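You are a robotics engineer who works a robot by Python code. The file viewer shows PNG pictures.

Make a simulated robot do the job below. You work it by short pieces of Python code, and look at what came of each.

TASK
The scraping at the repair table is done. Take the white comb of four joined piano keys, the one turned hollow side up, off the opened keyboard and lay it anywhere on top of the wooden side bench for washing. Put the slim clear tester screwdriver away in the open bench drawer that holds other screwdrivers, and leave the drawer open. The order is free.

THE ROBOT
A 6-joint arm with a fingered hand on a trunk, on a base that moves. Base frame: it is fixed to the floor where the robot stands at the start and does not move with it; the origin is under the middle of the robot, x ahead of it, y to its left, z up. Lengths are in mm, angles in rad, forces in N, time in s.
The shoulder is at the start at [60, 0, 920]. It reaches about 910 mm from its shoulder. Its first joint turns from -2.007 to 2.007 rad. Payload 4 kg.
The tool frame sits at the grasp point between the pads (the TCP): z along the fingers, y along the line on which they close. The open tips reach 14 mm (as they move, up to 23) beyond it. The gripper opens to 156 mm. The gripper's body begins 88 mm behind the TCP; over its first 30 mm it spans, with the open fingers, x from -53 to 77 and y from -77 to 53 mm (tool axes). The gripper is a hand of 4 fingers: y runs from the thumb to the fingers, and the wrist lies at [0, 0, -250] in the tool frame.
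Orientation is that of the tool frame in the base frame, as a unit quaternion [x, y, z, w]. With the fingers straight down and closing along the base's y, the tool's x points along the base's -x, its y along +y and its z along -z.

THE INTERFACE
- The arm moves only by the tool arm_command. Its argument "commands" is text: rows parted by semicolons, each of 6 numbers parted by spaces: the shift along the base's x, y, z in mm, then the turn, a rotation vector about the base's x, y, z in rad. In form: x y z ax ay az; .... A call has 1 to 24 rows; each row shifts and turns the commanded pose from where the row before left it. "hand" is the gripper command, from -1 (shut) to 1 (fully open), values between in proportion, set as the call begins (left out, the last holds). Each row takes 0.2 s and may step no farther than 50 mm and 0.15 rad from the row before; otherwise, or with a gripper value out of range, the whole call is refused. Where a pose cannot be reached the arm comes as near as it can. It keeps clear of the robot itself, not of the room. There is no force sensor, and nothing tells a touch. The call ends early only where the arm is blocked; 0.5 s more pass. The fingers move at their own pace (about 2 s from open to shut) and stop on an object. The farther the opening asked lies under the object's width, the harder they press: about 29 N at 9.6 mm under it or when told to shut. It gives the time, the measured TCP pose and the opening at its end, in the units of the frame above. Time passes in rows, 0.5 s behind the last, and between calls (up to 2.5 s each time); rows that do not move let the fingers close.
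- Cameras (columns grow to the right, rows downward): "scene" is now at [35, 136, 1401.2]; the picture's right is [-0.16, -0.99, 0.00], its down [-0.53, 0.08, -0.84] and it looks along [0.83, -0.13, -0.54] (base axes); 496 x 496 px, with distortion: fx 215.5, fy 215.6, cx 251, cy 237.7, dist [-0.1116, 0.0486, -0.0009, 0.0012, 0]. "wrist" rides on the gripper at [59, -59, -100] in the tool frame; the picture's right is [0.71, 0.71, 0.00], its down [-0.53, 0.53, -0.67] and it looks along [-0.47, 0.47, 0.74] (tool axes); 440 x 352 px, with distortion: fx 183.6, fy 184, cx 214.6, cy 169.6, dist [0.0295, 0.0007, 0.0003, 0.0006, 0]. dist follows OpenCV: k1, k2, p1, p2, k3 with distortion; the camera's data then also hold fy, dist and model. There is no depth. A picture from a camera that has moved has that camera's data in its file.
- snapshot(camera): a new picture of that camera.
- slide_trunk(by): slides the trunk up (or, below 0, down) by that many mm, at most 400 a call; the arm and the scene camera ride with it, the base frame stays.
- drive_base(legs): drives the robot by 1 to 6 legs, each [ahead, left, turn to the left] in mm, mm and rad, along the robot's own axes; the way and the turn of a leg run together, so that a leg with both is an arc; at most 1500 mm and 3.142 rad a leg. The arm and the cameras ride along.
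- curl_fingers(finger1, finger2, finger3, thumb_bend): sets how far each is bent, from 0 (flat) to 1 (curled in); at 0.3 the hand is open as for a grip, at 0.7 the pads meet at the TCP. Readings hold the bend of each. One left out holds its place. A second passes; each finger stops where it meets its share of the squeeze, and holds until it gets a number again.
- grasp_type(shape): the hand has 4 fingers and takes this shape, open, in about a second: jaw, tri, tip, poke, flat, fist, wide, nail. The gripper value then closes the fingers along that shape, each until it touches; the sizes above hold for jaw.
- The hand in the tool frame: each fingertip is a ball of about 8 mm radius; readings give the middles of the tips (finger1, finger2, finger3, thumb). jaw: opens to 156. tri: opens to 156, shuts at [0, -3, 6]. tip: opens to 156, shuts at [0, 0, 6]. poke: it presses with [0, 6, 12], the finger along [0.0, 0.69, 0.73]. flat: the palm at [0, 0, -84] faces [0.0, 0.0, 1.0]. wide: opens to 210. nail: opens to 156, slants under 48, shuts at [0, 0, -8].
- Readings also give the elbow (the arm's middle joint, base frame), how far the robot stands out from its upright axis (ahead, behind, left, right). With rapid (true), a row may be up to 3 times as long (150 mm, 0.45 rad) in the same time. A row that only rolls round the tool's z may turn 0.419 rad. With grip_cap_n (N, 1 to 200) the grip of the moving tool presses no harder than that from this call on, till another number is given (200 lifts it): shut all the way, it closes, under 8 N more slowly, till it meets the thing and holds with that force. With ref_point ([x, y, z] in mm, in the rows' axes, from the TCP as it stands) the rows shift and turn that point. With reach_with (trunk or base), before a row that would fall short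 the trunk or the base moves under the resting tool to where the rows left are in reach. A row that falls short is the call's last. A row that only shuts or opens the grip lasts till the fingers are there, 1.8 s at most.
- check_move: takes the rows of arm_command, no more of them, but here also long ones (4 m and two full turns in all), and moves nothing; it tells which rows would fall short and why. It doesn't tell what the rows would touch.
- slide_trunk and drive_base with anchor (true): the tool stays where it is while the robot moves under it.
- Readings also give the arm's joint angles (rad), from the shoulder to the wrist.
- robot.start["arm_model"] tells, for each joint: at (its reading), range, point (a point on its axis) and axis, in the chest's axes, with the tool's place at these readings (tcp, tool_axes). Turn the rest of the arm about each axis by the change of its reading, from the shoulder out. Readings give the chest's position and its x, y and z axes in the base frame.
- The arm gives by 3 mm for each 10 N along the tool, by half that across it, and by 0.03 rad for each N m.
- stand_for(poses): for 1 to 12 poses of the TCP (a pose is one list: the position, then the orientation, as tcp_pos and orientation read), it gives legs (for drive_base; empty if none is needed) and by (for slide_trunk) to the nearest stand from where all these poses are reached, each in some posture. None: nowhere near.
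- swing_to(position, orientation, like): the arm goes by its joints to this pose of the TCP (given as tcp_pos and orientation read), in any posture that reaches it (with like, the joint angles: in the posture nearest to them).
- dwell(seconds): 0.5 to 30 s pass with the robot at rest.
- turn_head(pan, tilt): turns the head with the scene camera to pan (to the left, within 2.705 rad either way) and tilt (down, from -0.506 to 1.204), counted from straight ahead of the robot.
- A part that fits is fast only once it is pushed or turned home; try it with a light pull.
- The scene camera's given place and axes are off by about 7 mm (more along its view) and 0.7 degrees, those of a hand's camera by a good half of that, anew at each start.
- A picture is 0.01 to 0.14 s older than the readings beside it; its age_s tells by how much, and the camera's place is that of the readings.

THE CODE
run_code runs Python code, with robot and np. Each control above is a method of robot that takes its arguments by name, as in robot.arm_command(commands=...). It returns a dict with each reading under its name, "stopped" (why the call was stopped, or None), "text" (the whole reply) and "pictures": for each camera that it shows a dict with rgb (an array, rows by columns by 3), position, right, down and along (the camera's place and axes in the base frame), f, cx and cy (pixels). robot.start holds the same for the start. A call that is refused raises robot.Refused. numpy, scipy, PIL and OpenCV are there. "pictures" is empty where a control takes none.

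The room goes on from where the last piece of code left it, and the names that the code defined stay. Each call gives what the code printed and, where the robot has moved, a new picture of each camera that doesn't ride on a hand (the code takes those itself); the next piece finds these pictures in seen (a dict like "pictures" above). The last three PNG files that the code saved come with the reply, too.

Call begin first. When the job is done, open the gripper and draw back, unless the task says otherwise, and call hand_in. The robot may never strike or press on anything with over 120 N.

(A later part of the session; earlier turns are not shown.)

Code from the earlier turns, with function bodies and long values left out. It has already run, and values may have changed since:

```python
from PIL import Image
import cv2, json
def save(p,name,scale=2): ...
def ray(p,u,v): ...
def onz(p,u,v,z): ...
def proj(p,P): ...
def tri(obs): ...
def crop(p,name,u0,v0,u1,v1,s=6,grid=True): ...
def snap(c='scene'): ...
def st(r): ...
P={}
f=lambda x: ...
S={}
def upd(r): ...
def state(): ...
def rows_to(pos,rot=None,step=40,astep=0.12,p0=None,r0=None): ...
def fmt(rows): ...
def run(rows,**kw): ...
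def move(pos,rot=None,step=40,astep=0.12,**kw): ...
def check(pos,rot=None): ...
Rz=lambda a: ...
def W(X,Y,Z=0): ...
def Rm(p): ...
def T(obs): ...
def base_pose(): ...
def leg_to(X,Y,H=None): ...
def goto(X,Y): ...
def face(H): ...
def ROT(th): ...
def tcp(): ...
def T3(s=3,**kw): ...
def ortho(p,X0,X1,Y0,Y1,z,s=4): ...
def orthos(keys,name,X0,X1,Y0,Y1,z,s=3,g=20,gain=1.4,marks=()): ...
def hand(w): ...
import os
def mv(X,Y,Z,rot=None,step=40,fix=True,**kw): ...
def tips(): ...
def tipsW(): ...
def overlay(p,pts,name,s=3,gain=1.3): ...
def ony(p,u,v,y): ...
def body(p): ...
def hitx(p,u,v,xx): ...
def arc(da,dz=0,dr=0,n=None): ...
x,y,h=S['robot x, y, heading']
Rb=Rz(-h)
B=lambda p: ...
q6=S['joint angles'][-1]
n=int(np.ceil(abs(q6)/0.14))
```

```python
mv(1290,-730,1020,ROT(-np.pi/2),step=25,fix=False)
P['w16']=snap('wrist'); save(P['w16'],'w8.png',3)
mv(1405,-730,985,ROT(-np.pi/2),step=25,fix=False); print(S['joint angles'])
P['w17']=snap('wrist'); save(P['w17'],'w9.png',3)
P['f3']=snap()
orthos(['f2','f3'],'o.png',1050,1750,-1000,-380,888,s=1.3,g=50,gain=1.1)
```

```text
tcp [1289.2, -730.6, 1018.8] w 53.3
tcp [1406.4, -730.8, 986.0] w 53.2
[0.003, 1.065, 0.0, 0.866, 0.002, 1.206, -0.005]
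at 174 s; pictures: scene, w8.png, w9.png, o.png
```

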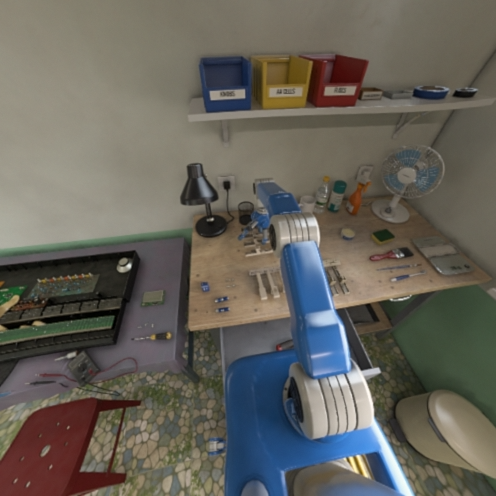

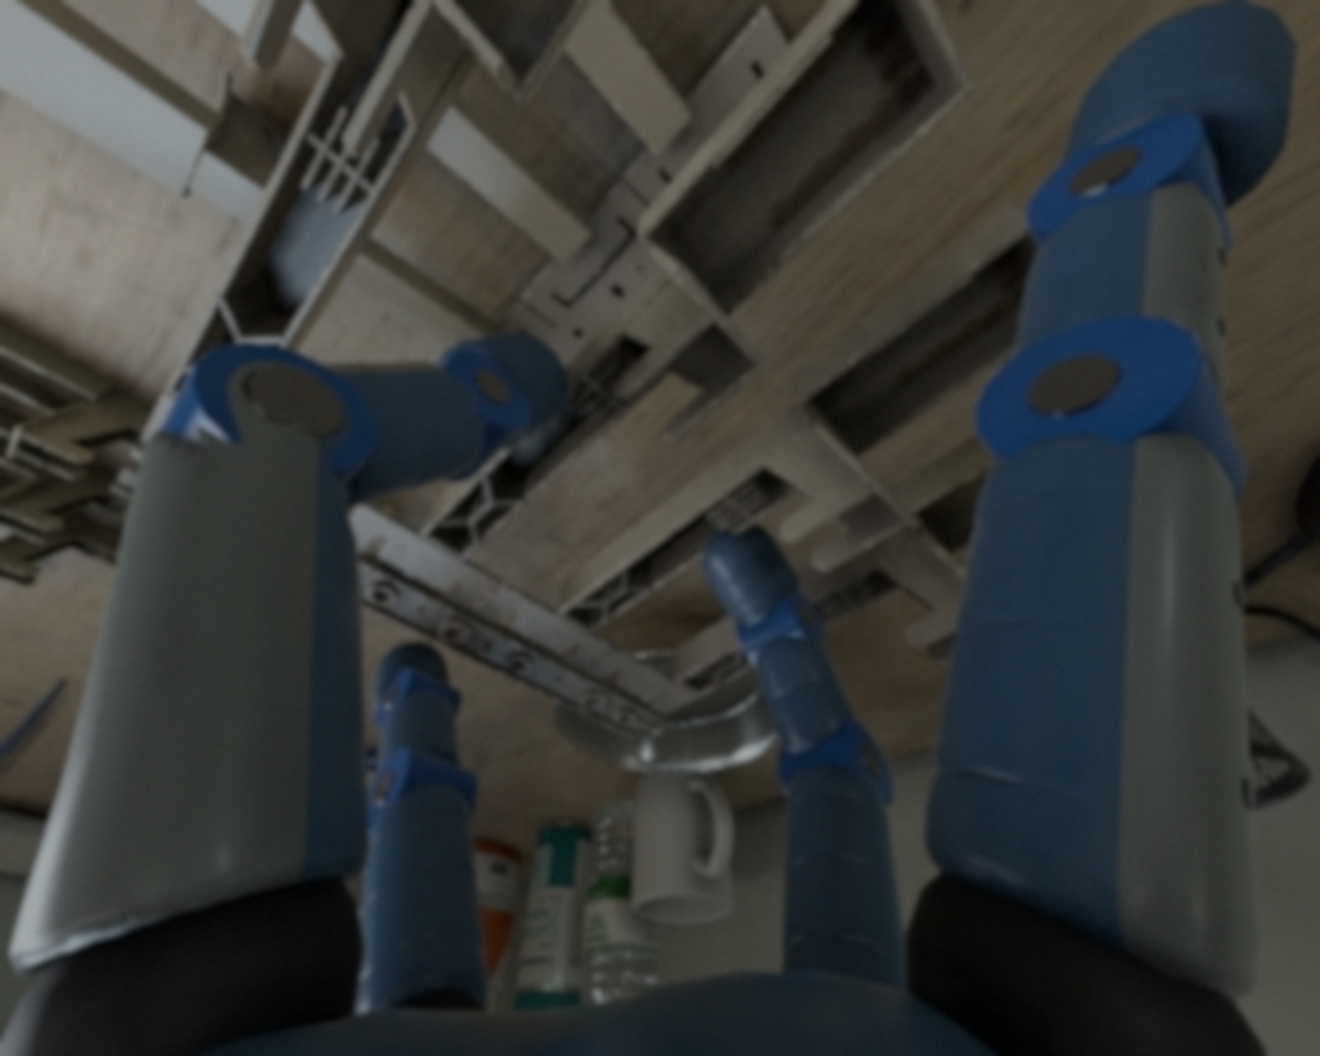

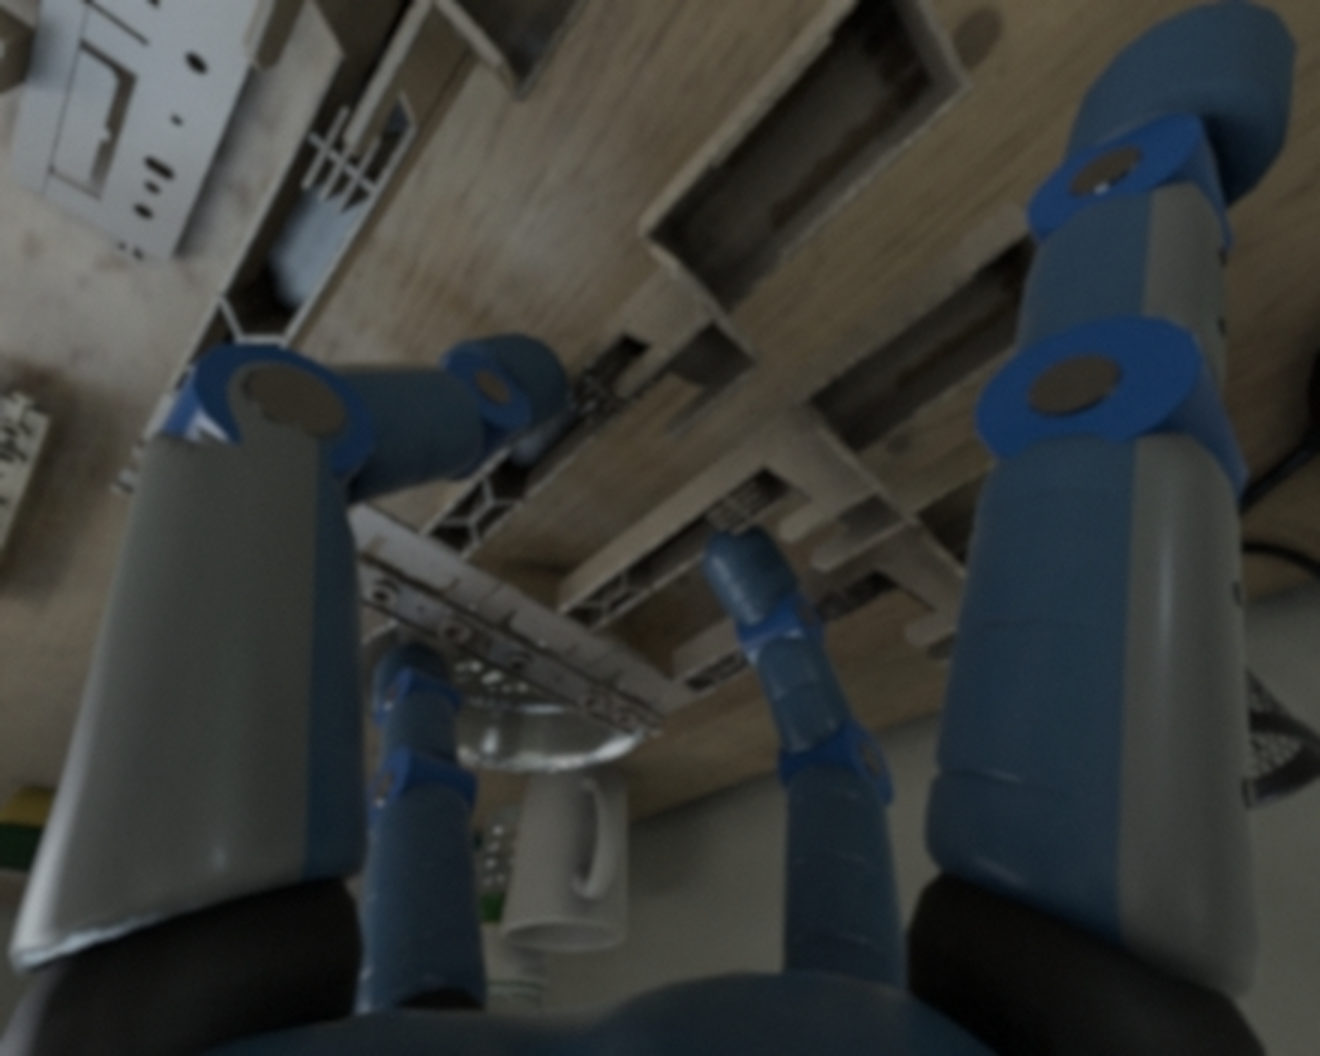

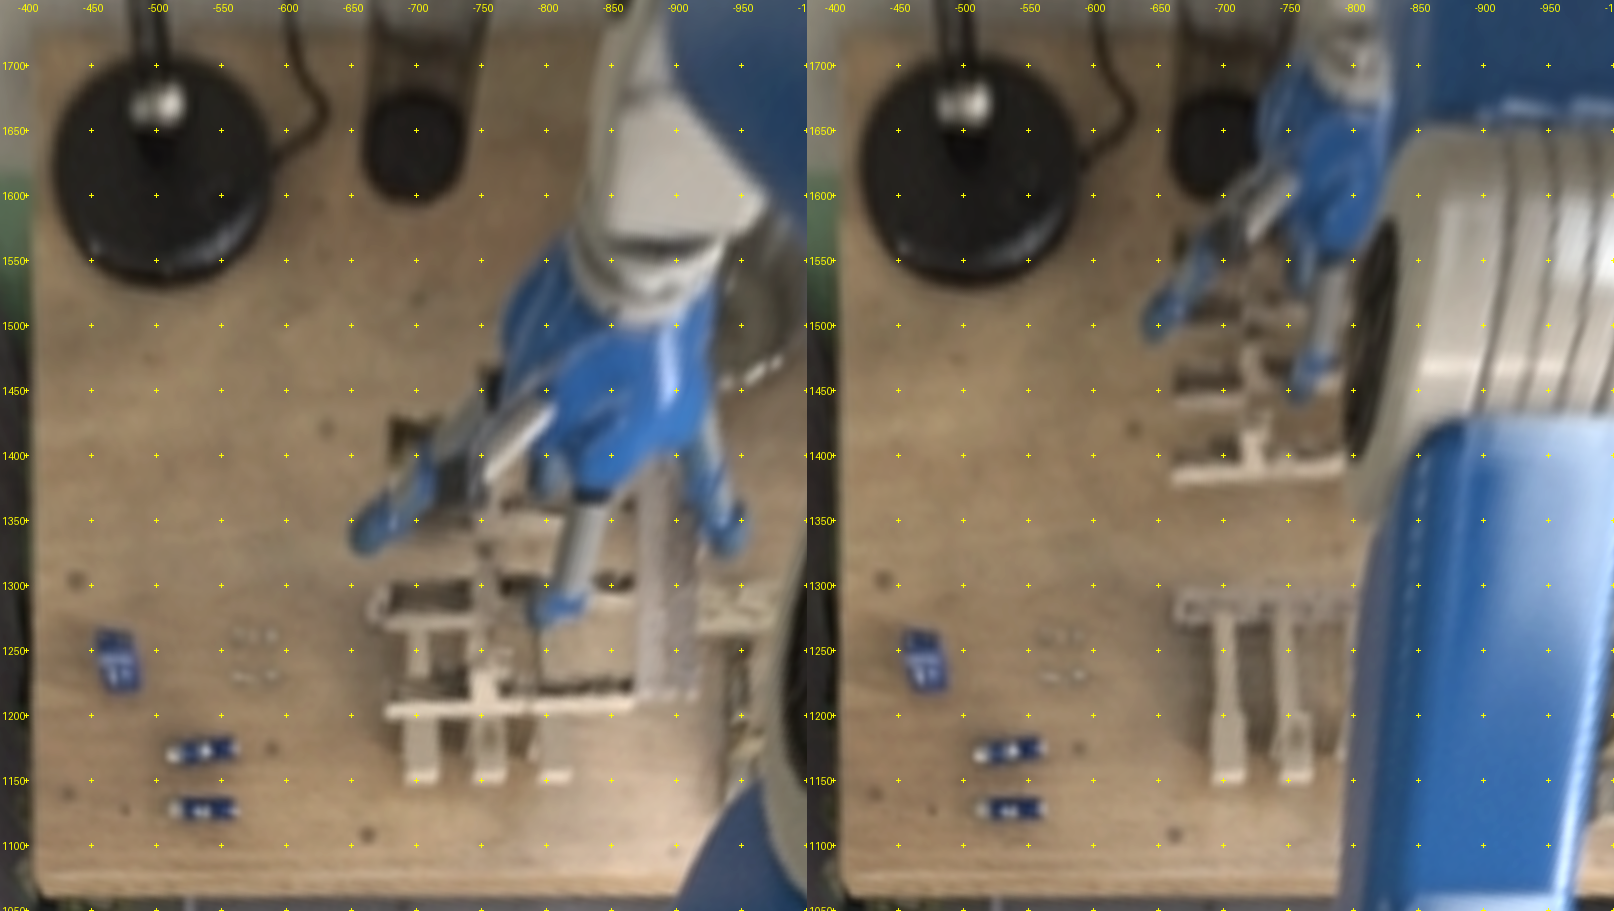

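```python
mv(1412,-660,950,ROT(-np.pi/2),step=20,fix=False) if False else None
mv(1412,-700,945,ROT(-np.pi/2),step=20,fix=False)
P['w18']=snap('wrist'); save(P['w18'],'w8.png',3)
kn=onz(P['w17'],978/3,35/3,888); print(Rm(kn)); 
for k in ('w15','w16','w17','w18'): print(k,proj(P[k],[kn])*3)
ims=[]
for z in (880,890,900):
    orthos(['w15','w16','w17','w18'],'t.png',1360,1480,-760,-600,z,s=2.5,g=20,gain=2.0)
    ims.append(np.array(Image.open('t.png')))
Image.fromarray(np.vstack(ims)).save('o.png'); os.remove('t.png')
```

```text
tcp [1410.8, -699.4, 944.2] w 53.2
[1417.1 -612.4  888. ]
w15 [[1065.06804961  370.22512175]]
w16 [[1070.43533869  297.50851866]]
w17 [[977.95553967  35.05991805]]
w18 [[917.97557345 150.46886558]]
at 176 s; pictures: scene, w8.png, o.png
```

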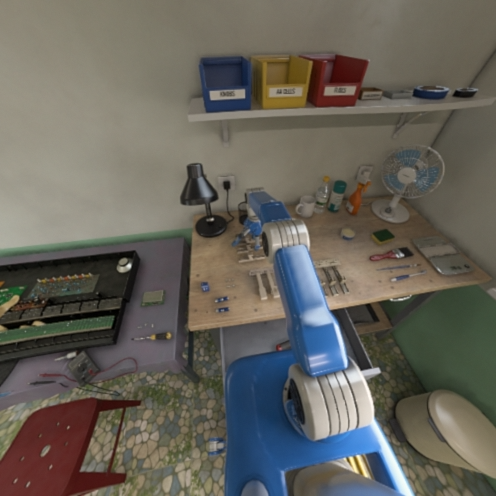

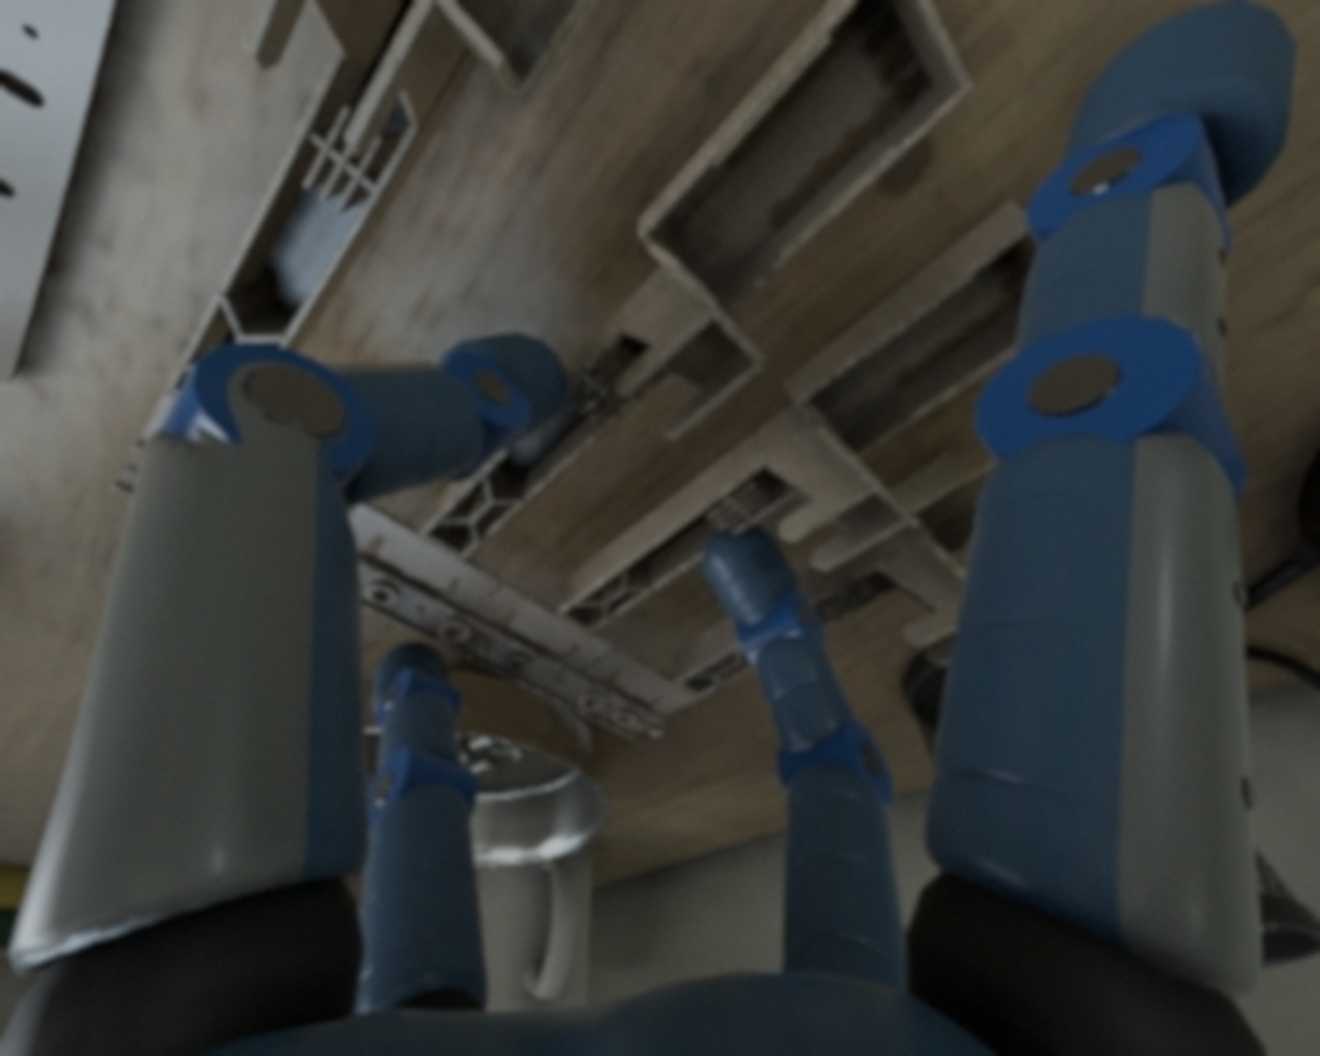

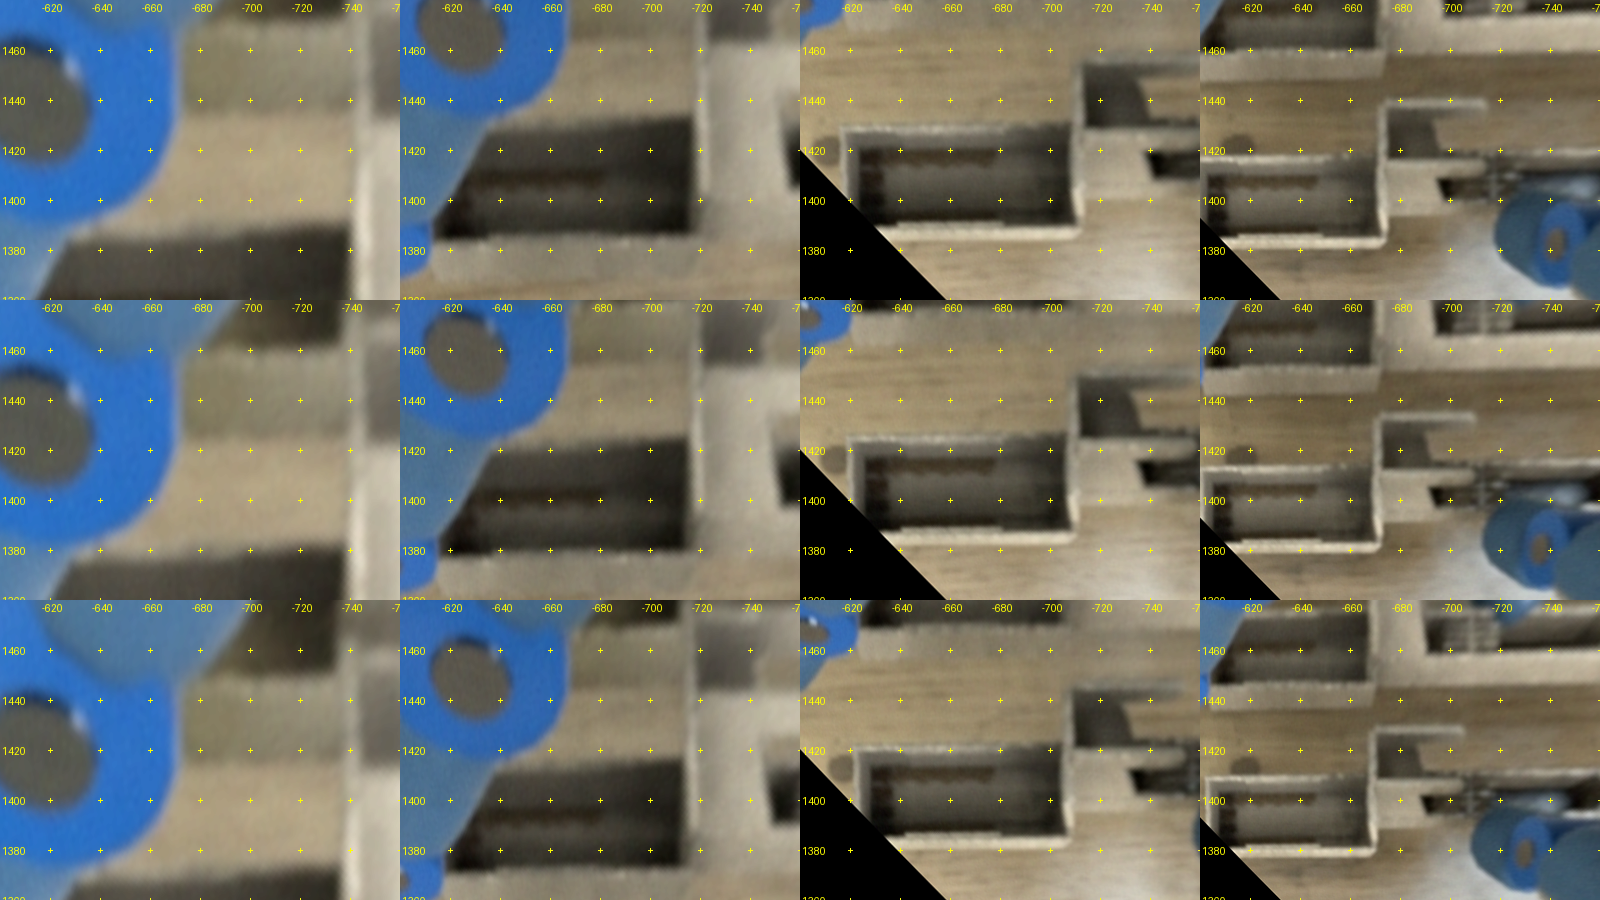

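```python
mv(1412,-760,960,ROT(-np.pi/2),step=20,fix=False); P['w19']=snap('wrist'); save(P['w19'],'w8.png',3)
mv(1370,-705,960,ROT(-np.pi/2),step=20,fix=False); P['w20']=snap('wrist'); save(P['w20'],'w9.png',3)
mask=np.zeros((352,440),np.uint8)
for poly in ([(330,330),(430,130),(480,90),(530,115),(610,5),(810,5),(625,230),(650,270),(575,345),(520,320),(440,345)],
             [(770,310),(985,95),(950,5),(1150,5),(1060,150),(1015,190),(775,380)],
             [(545,500),(650,415),(665,455),(770,390),(775,410),(560,570),(490,555)]):
    cv2.fillPoly(mask,[(np.array(poly)/3).astype(np.int32)],255)
def sweep(k1,k2,box,zs,m=mask,s=1.5):
    out=[]
    for z in zs:
        A=[];M=[]
        for k in(k1,k2):
            p=dict(P[k]); g=cv2.cvtColor(p['rgb'],cv2.COLOR_RGB2GRAY).astype('f'); p['rgb']=np.log(g+5); a=ortho(p,*box,z,s)
            p['rgb']=m.astype('f')/255; mm=(ortho(p,*box,z,s)>0.9).astype('f')
            G=lambda x,sg:cv2.GaussianBlur(x*mm,(0,0),sg)/(cv2.GaussianBlur(mm,(0,0),sg)+1e-6)
            A.append(G(a,1.5)-G(a,7)); M.append(mm>0)
        mm=M[0]&M[1]
        out.append((z,round(float(np.corrcoef(A[0][mm],A[1][mm])[0,1]),2) if mm.sum()>200 else None,int(mm.sum())))
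    return out
for a,b in[('w17','w19'),('w17','w20'),('w18','w19'),('w18','w20'),('w19','w20')]:
    o=sweep(a,b,(1320,1520,-860,-590),range(876,916,2)); print(a,b,o[10][2],[(z,c) for z,c,n in o])
```

```text
tcp [1412.1, -760.0, 960.6] w 53.2
tcp [1371.5, -705.9, 959.0] w 53.3
w17 w19 15844 [(876, 0.22), (878, 0.24), (880, 0.26), (882, 0.27), (884, 0.29), (886, 0.3), (888, 0.31), (890, 0.33), (892, 0.36), (894, 0.39), (896, 0.41), (898, 0.41), (900, 0.42), (902, 0.42), (904, 0.41), (906, 0.4), (908, 0.4), (910, 0.38), (912, 0.37), (914, 0.35)]
w17 w20 2018 [(876, -0.31), (878, -0.31), (880, -0.31), (882, -0.29), (884, -0.26), (886, -0.24), (888, -0.19), (890, -0.13), (892, -0.08), (894, -0.01), (896, 0.07), (898, 0.18), (900, 0.26), (902, 0.35), (904, 0.39), (906, 0.43), (908, 0.43), (910, 0.39), (912, 0.34), (914, 0.32)]
w18 w19 5925 [(876, 0.22), (878, 0.22), (880, 0.23), (882, 0.23), (884, 0.24), (886, 0.25), (888, 0.25), (890, 0.26), (892, 0.27), (894, 0.29), (896, 0.31), (898, 0.33), (900, 0.36), (902, 0.38), (904, 0.38), (906, 0.39), (908, 0.37), (910, 0.34), (912, 0.3), (914, 0.25)]
w18 w20 1674 [(876, -0.18), (878, -0.19), (880, -0.2), (882, -0.2), (884, -0.21), (886, -0.24), (888, -0.27), (890, -0.3), (892, -0.34), (894, -0.38), (896, -0.4), (898, -0.4), (900, -0.4), (902, -0.37), (904, -0.32), (906, -0.31), (908, -0.31), (910, -0.33), (912, -0.36), (914, -0.42)]
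w19 w20 807 [(876, -0.69), (878, -0.73), (880, -0.74), (882, -0.74), (884, -0.7), (886, -0.66), (888, -0.59), (890, -0.46), (892, -0.35), (894, -0.26), (896, -0.08), (898, 0.05), (900, 0.14), (902, 0.25), (904, 0.32), (906, 0.37), (908, 0.37), (910, 0.27), (912, 0.11), (914, -0.09)]
at 180 s; pictures: scene, w8.png, w9.png
```

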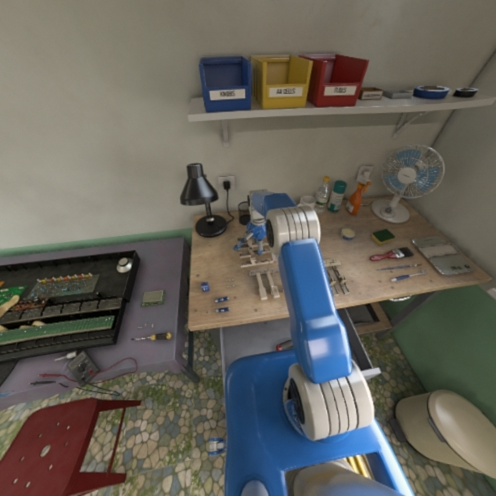

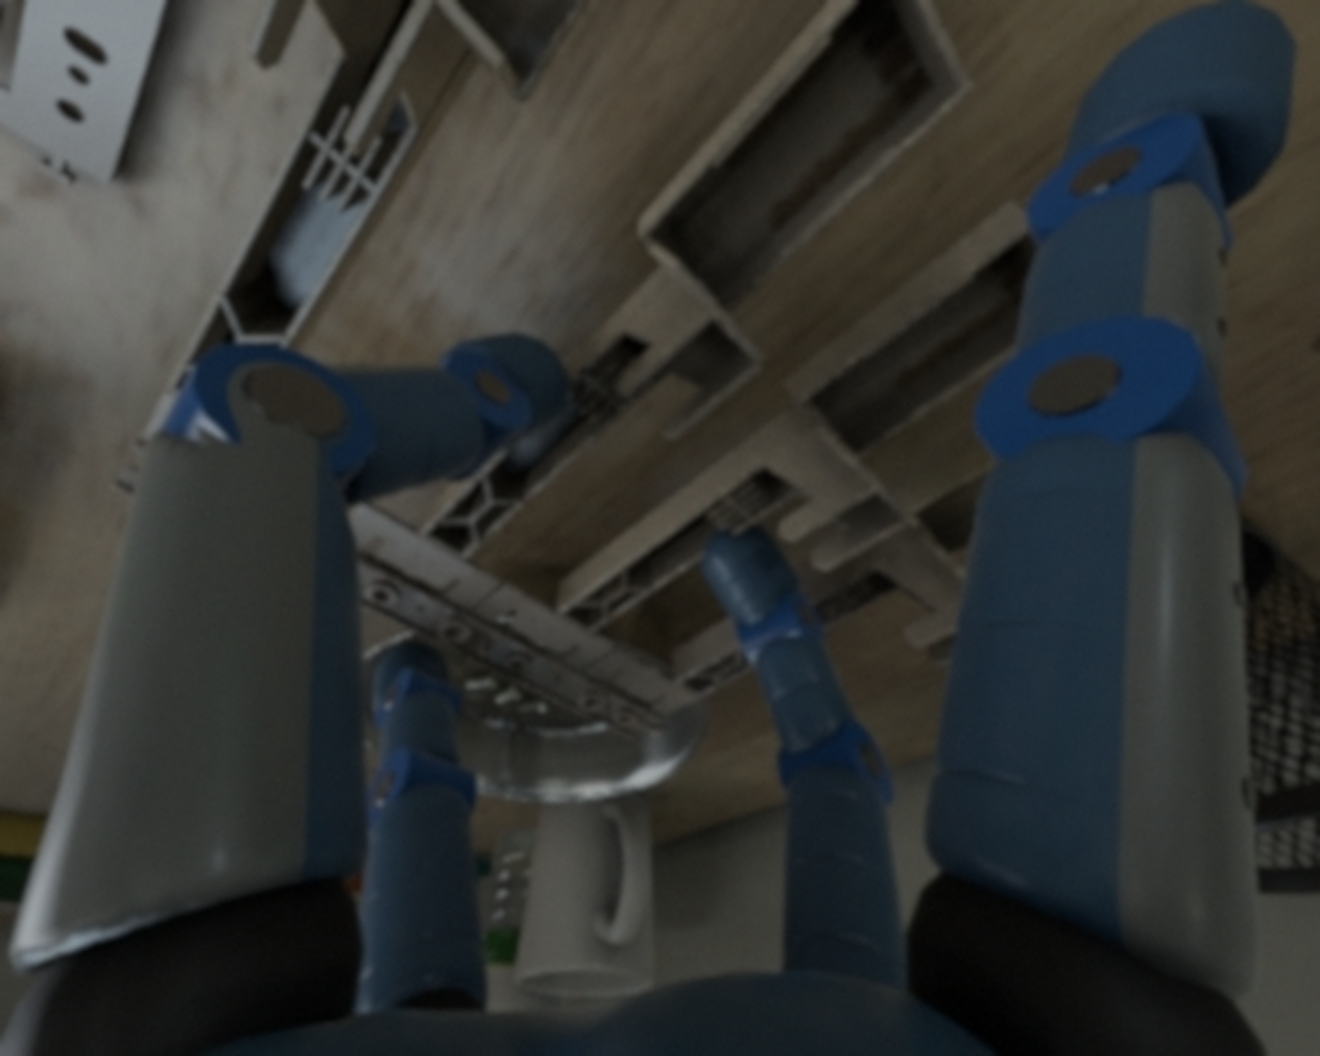

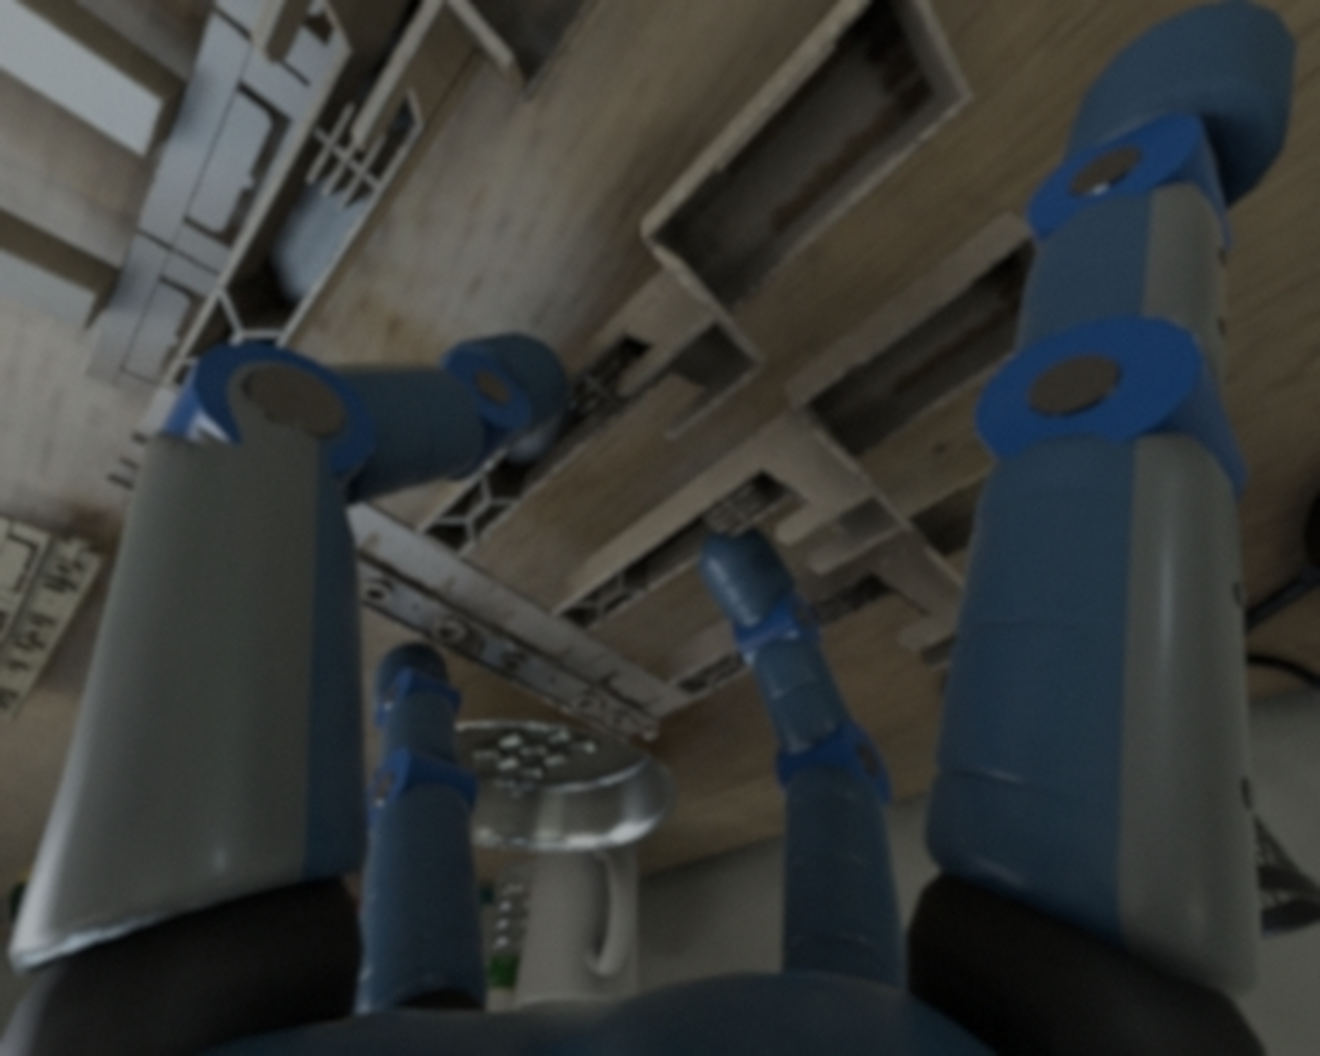

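```python
print('hole',T3(w17=(145,210),w19=(70,110),w18=(3,188)))
print('corner',T3(w17=(172,259),w19=(110,182),w18=(18,376)))
print('slot',T3(w17=(160,168),w19=(86,47),w18=(18,88)))
print('tail end',T3(w16=(553,258),w20=(141,154)), T3(w16=(590,236),w20=(163,102)))
mv(1412,-715,965,ROT(-np.pi/2),step=15,fix=False)
P['f4']=snap(); P['w21']=snap('wrist'); save(P['w21'],'w9.png',3)
orthos(['f3','f4'],'o.png',1100,1550,-900,-550,905,s=2,g=50,gain=1.1)
```

```text
hole ([1227.2, -870.6, 800.5], [16.1, 5.3, 18.6])
corner ([1286.9, -814.6, 905.5], [1.4, 1.2, 0.5])
slot ([1247.9, -811.6, 845.0], [18.2, 11.9, 29.3])
tail end ([1253.4, -741.0, 916.6], [1.0, 1.0]) ([1256.8, -724.5, 922.7], [0.6, 0.6])
tcp [1410.1, -714.3, 965.4] w 40.6
at 183 s; pictures: scene, w9.png, o.png
```

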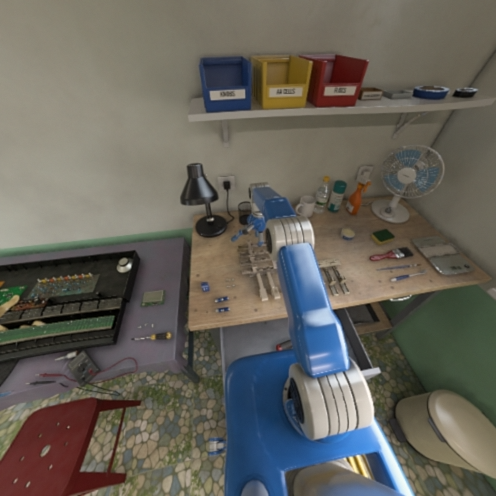

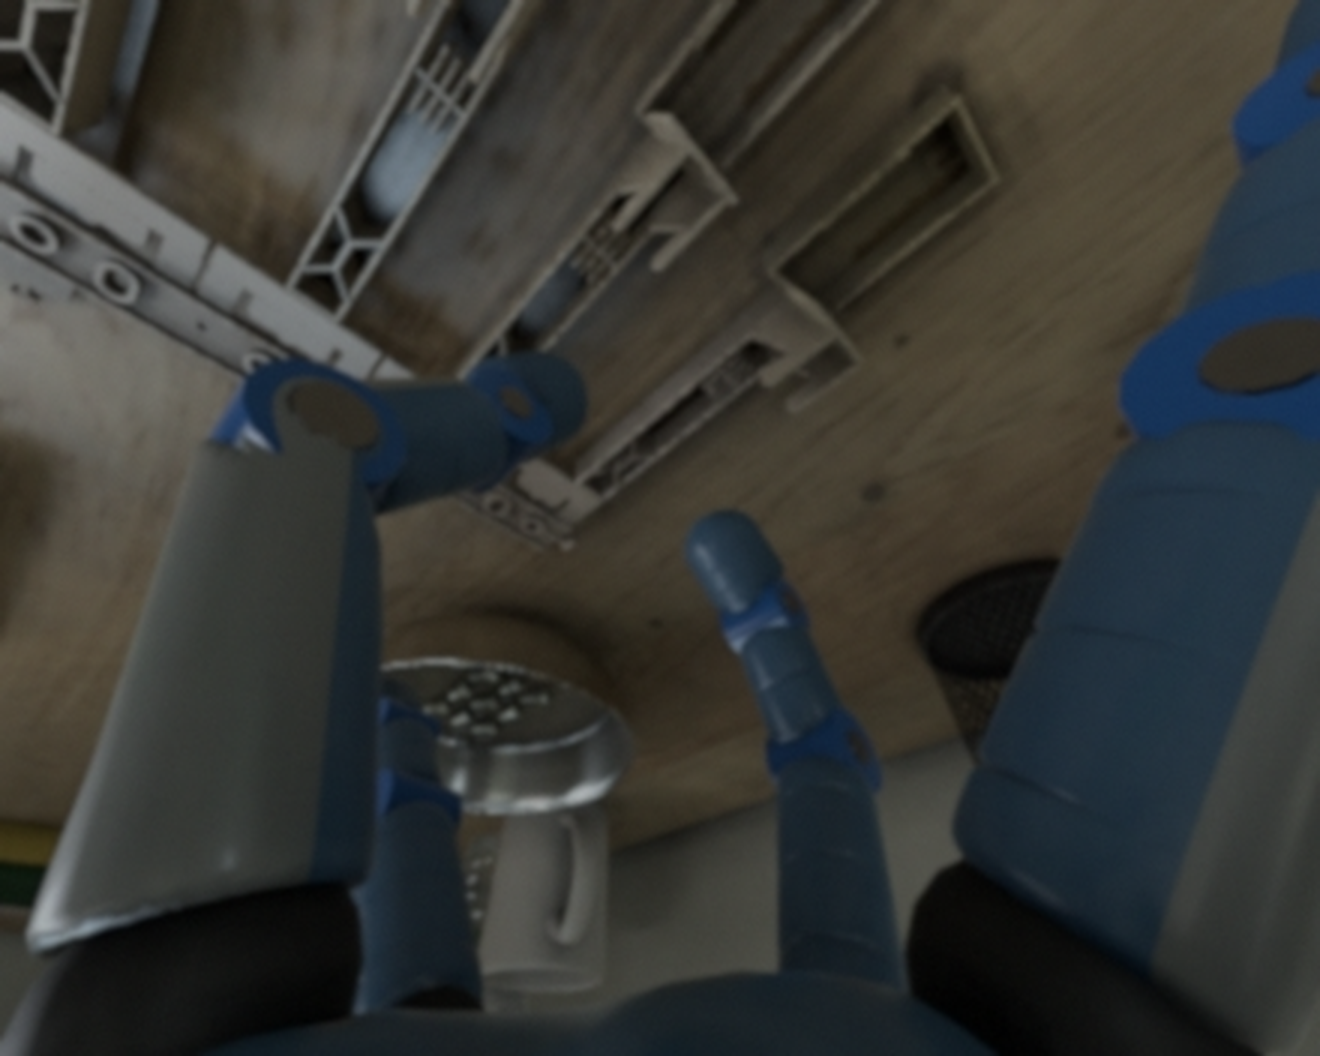

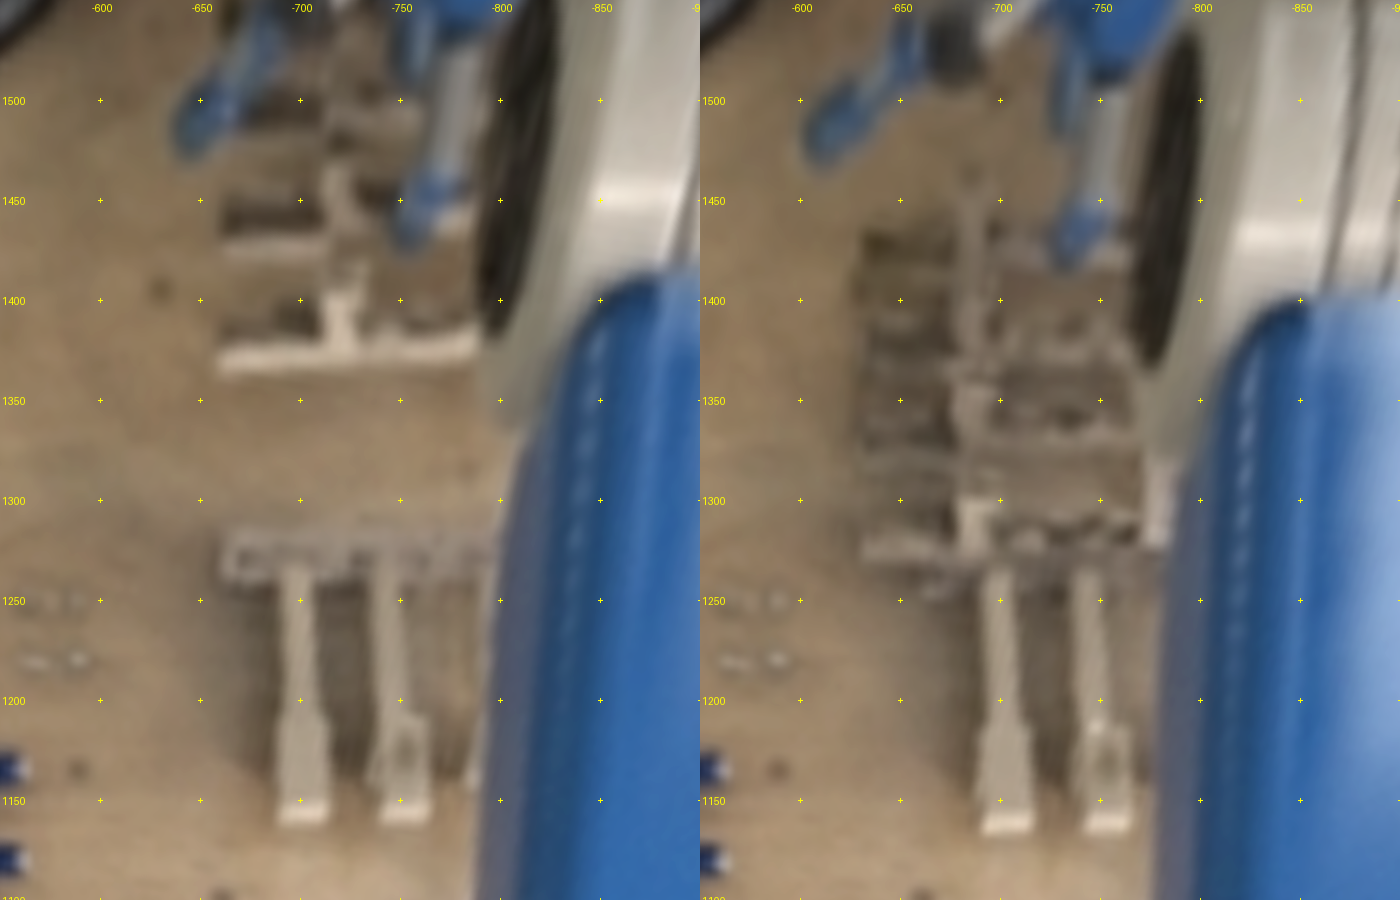

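```python
mv(1380,-715,1010,ROT(-np.pi/2),step=20,fix=False,hand=1); state(); state()
P['w22']=snap('wrist'); save(P['w22'],'w8.png',3)
mv(1290,-700,1000,ROT(-np.pi/2),step=20,fix=False)
P['w23']=snap('wrist'); save(P['w23'],'w9.png',3)
mv(1330,-735,1010,ROT(-np.pi/2+0.8),step=20,fix=False)
P['w24']=snap('wrist'); save(P['w24'],'w7.png',3)
```

```text
tcp [1381.1, -714.9, 1010.1] w 154.5
tcp [1289.2, -701.4, 999.6] w 154.6
tcp [1330.7, -735.3, 1010.5] w 154.6
at 191 s; pictures: scene, w8.png, w9.png, w7.png
```

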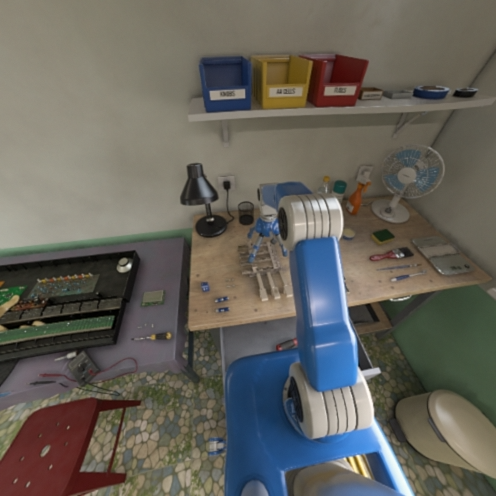

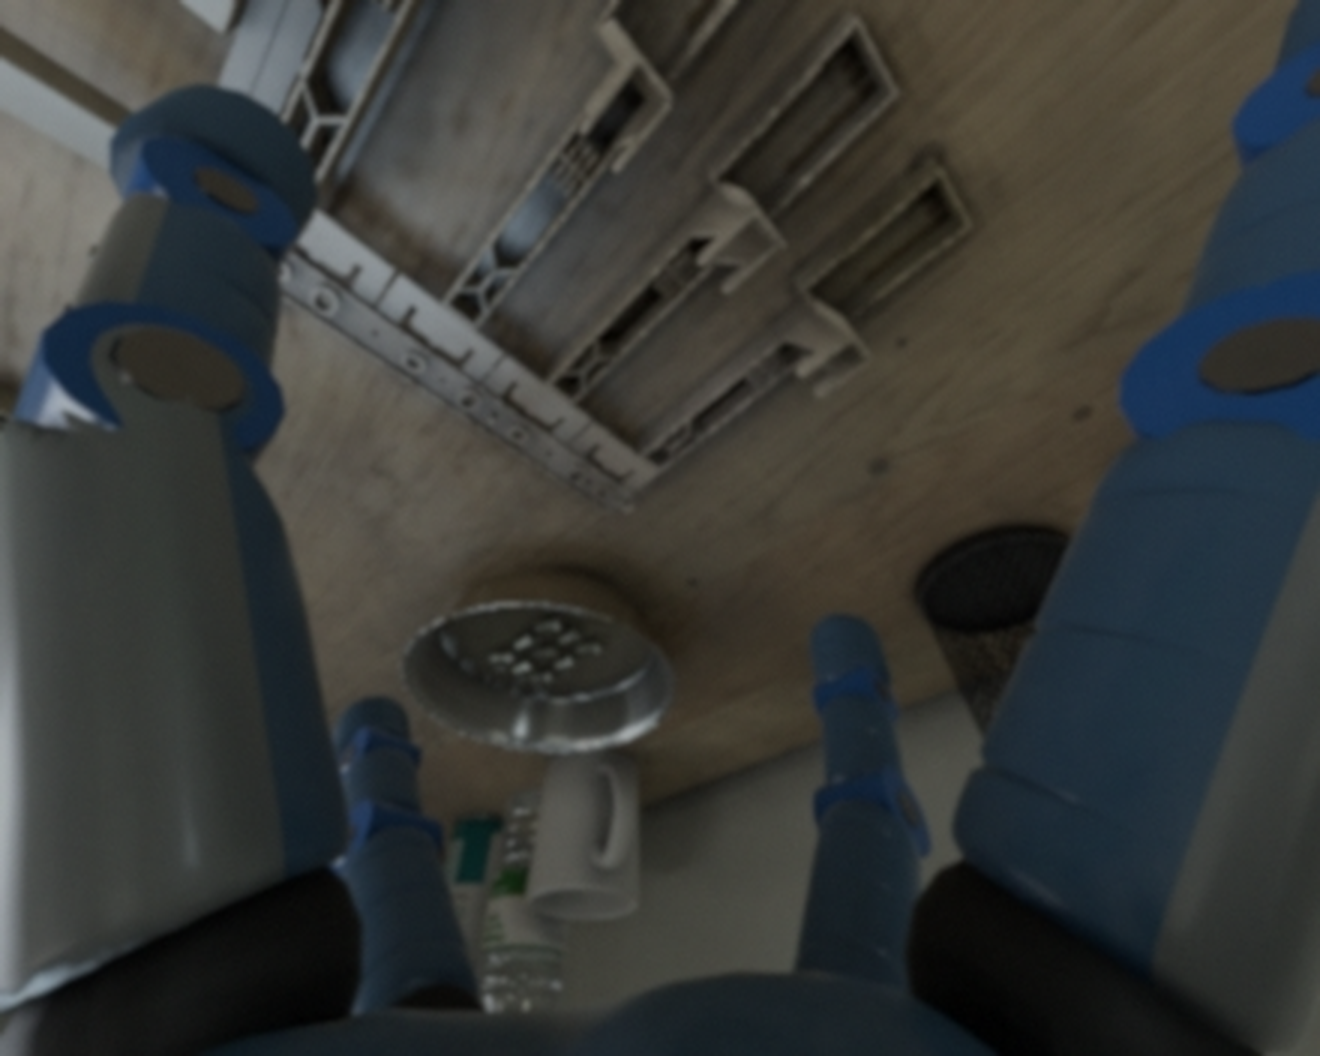

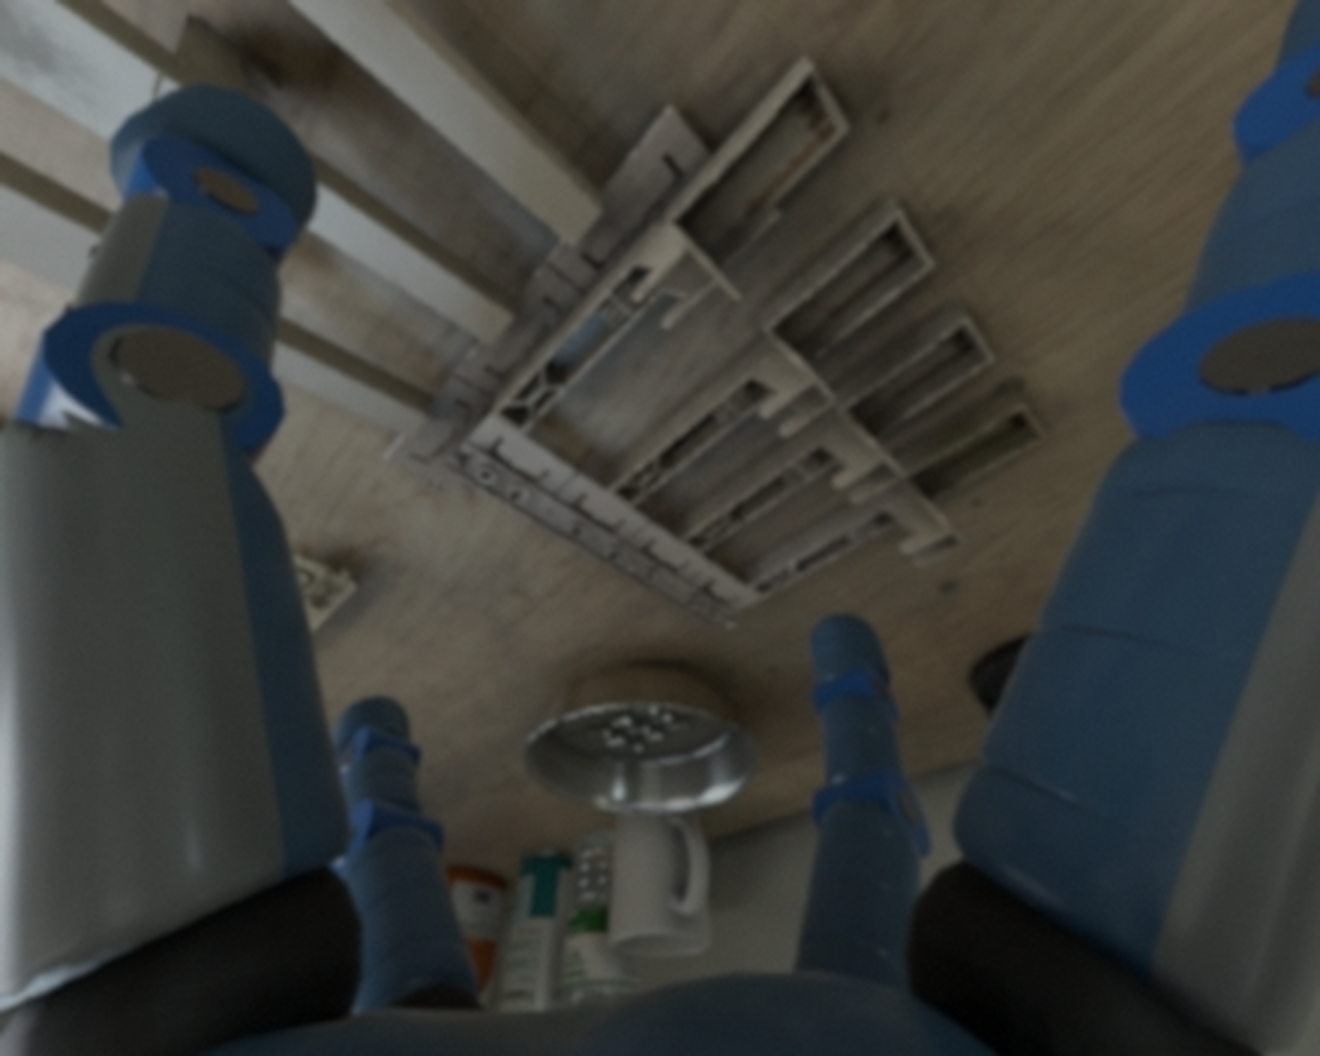

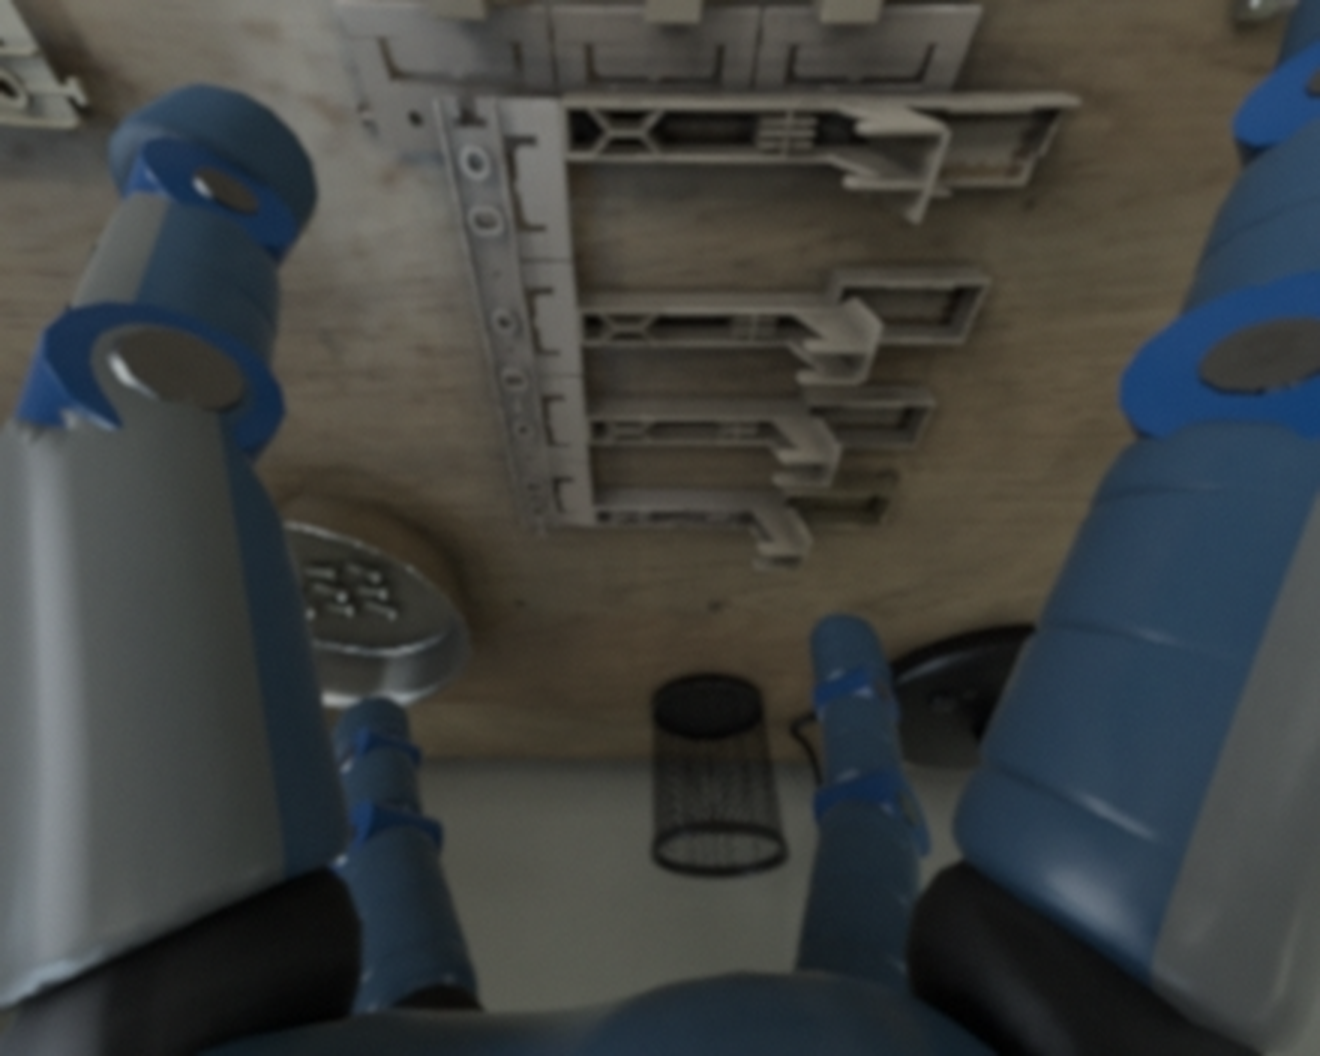

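```python
print('knot',T3(w21=(875,492),w22=(879,466),w23=(948,587),w24=(714,606)))
print('spot',T3(w21=(900,341),w22=(901,342),w23=(977,498)))
print('spot2',T3(w23=(883,117),w24=(1029,204)))
print('k3 front far',T3(w23=(934,262),w24=(964,343)),'near',T3(w23=(897,218),w24=(986,282)))
print('k2 front far',T3(w22=(900,91),w23=(995,360),w24=(917,444)))
print('k1 front far',T3(w21=(1000,178),w22=(971,222),w23=(1043,432),w24=(882,522)))
print('k4 front far',T3(w23=(849,125),w24=(1026,184)))
print('bar k1',T3(w21=(603,497),w22=(663,470),w23=(758,598),w24=(597,526)))
print('bar k3 far',T3(w21=(343,322),w22=(476,331),w23=(632,504),w24=(585,346)))
print('bar k3 near',T3(w21=(290,287),w22=(443,303),w23=(611,492),w24=(582,313)))
orthos(['w22','w23','w24'],'o.png',1240,1460,-820,-610,917,s=3,g=10*2,gain=1.8)
```

```text
knot ([1512.3, -691.4, 902.4], [2.3, 0.9, 1.4, 0.5])
spot ([1462.5, -653.9, 901.4], [1.6, 1.6, 0.4])
spot2 ([1295.4, -612.2, 906.9], [0.1, 0.1])
k3 front far ([1336.1, -621.4, 920.0], [0.3, 0.3]) near ([1314.9, -623.6, 921.6], [0.4, 0.4])
k2 front far ([1384.7, -620.3, 916.3], [1.1, 1.2, 1.4])
k1 front far ([1432.1, -619.3, 913.8], [1.7, 1.6, 1.5, 0.9])
k4 front far ([1287.9, -620.7, 914.9], [0.2, 0.2])
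bar k1 ([1432.1, -758.1, 917.1], [3.0, 2.4, 3.7, 1.0])
bar k3 far ([1338.6, -758.1, 920.6], [2.1, 2.0, 1.1, 0.7])
bar k3 near ([1325.6, -757.5, 922.7], [2.3, 1.0, 1.2, 0.5])
at 191 s; pictures: o.png
```

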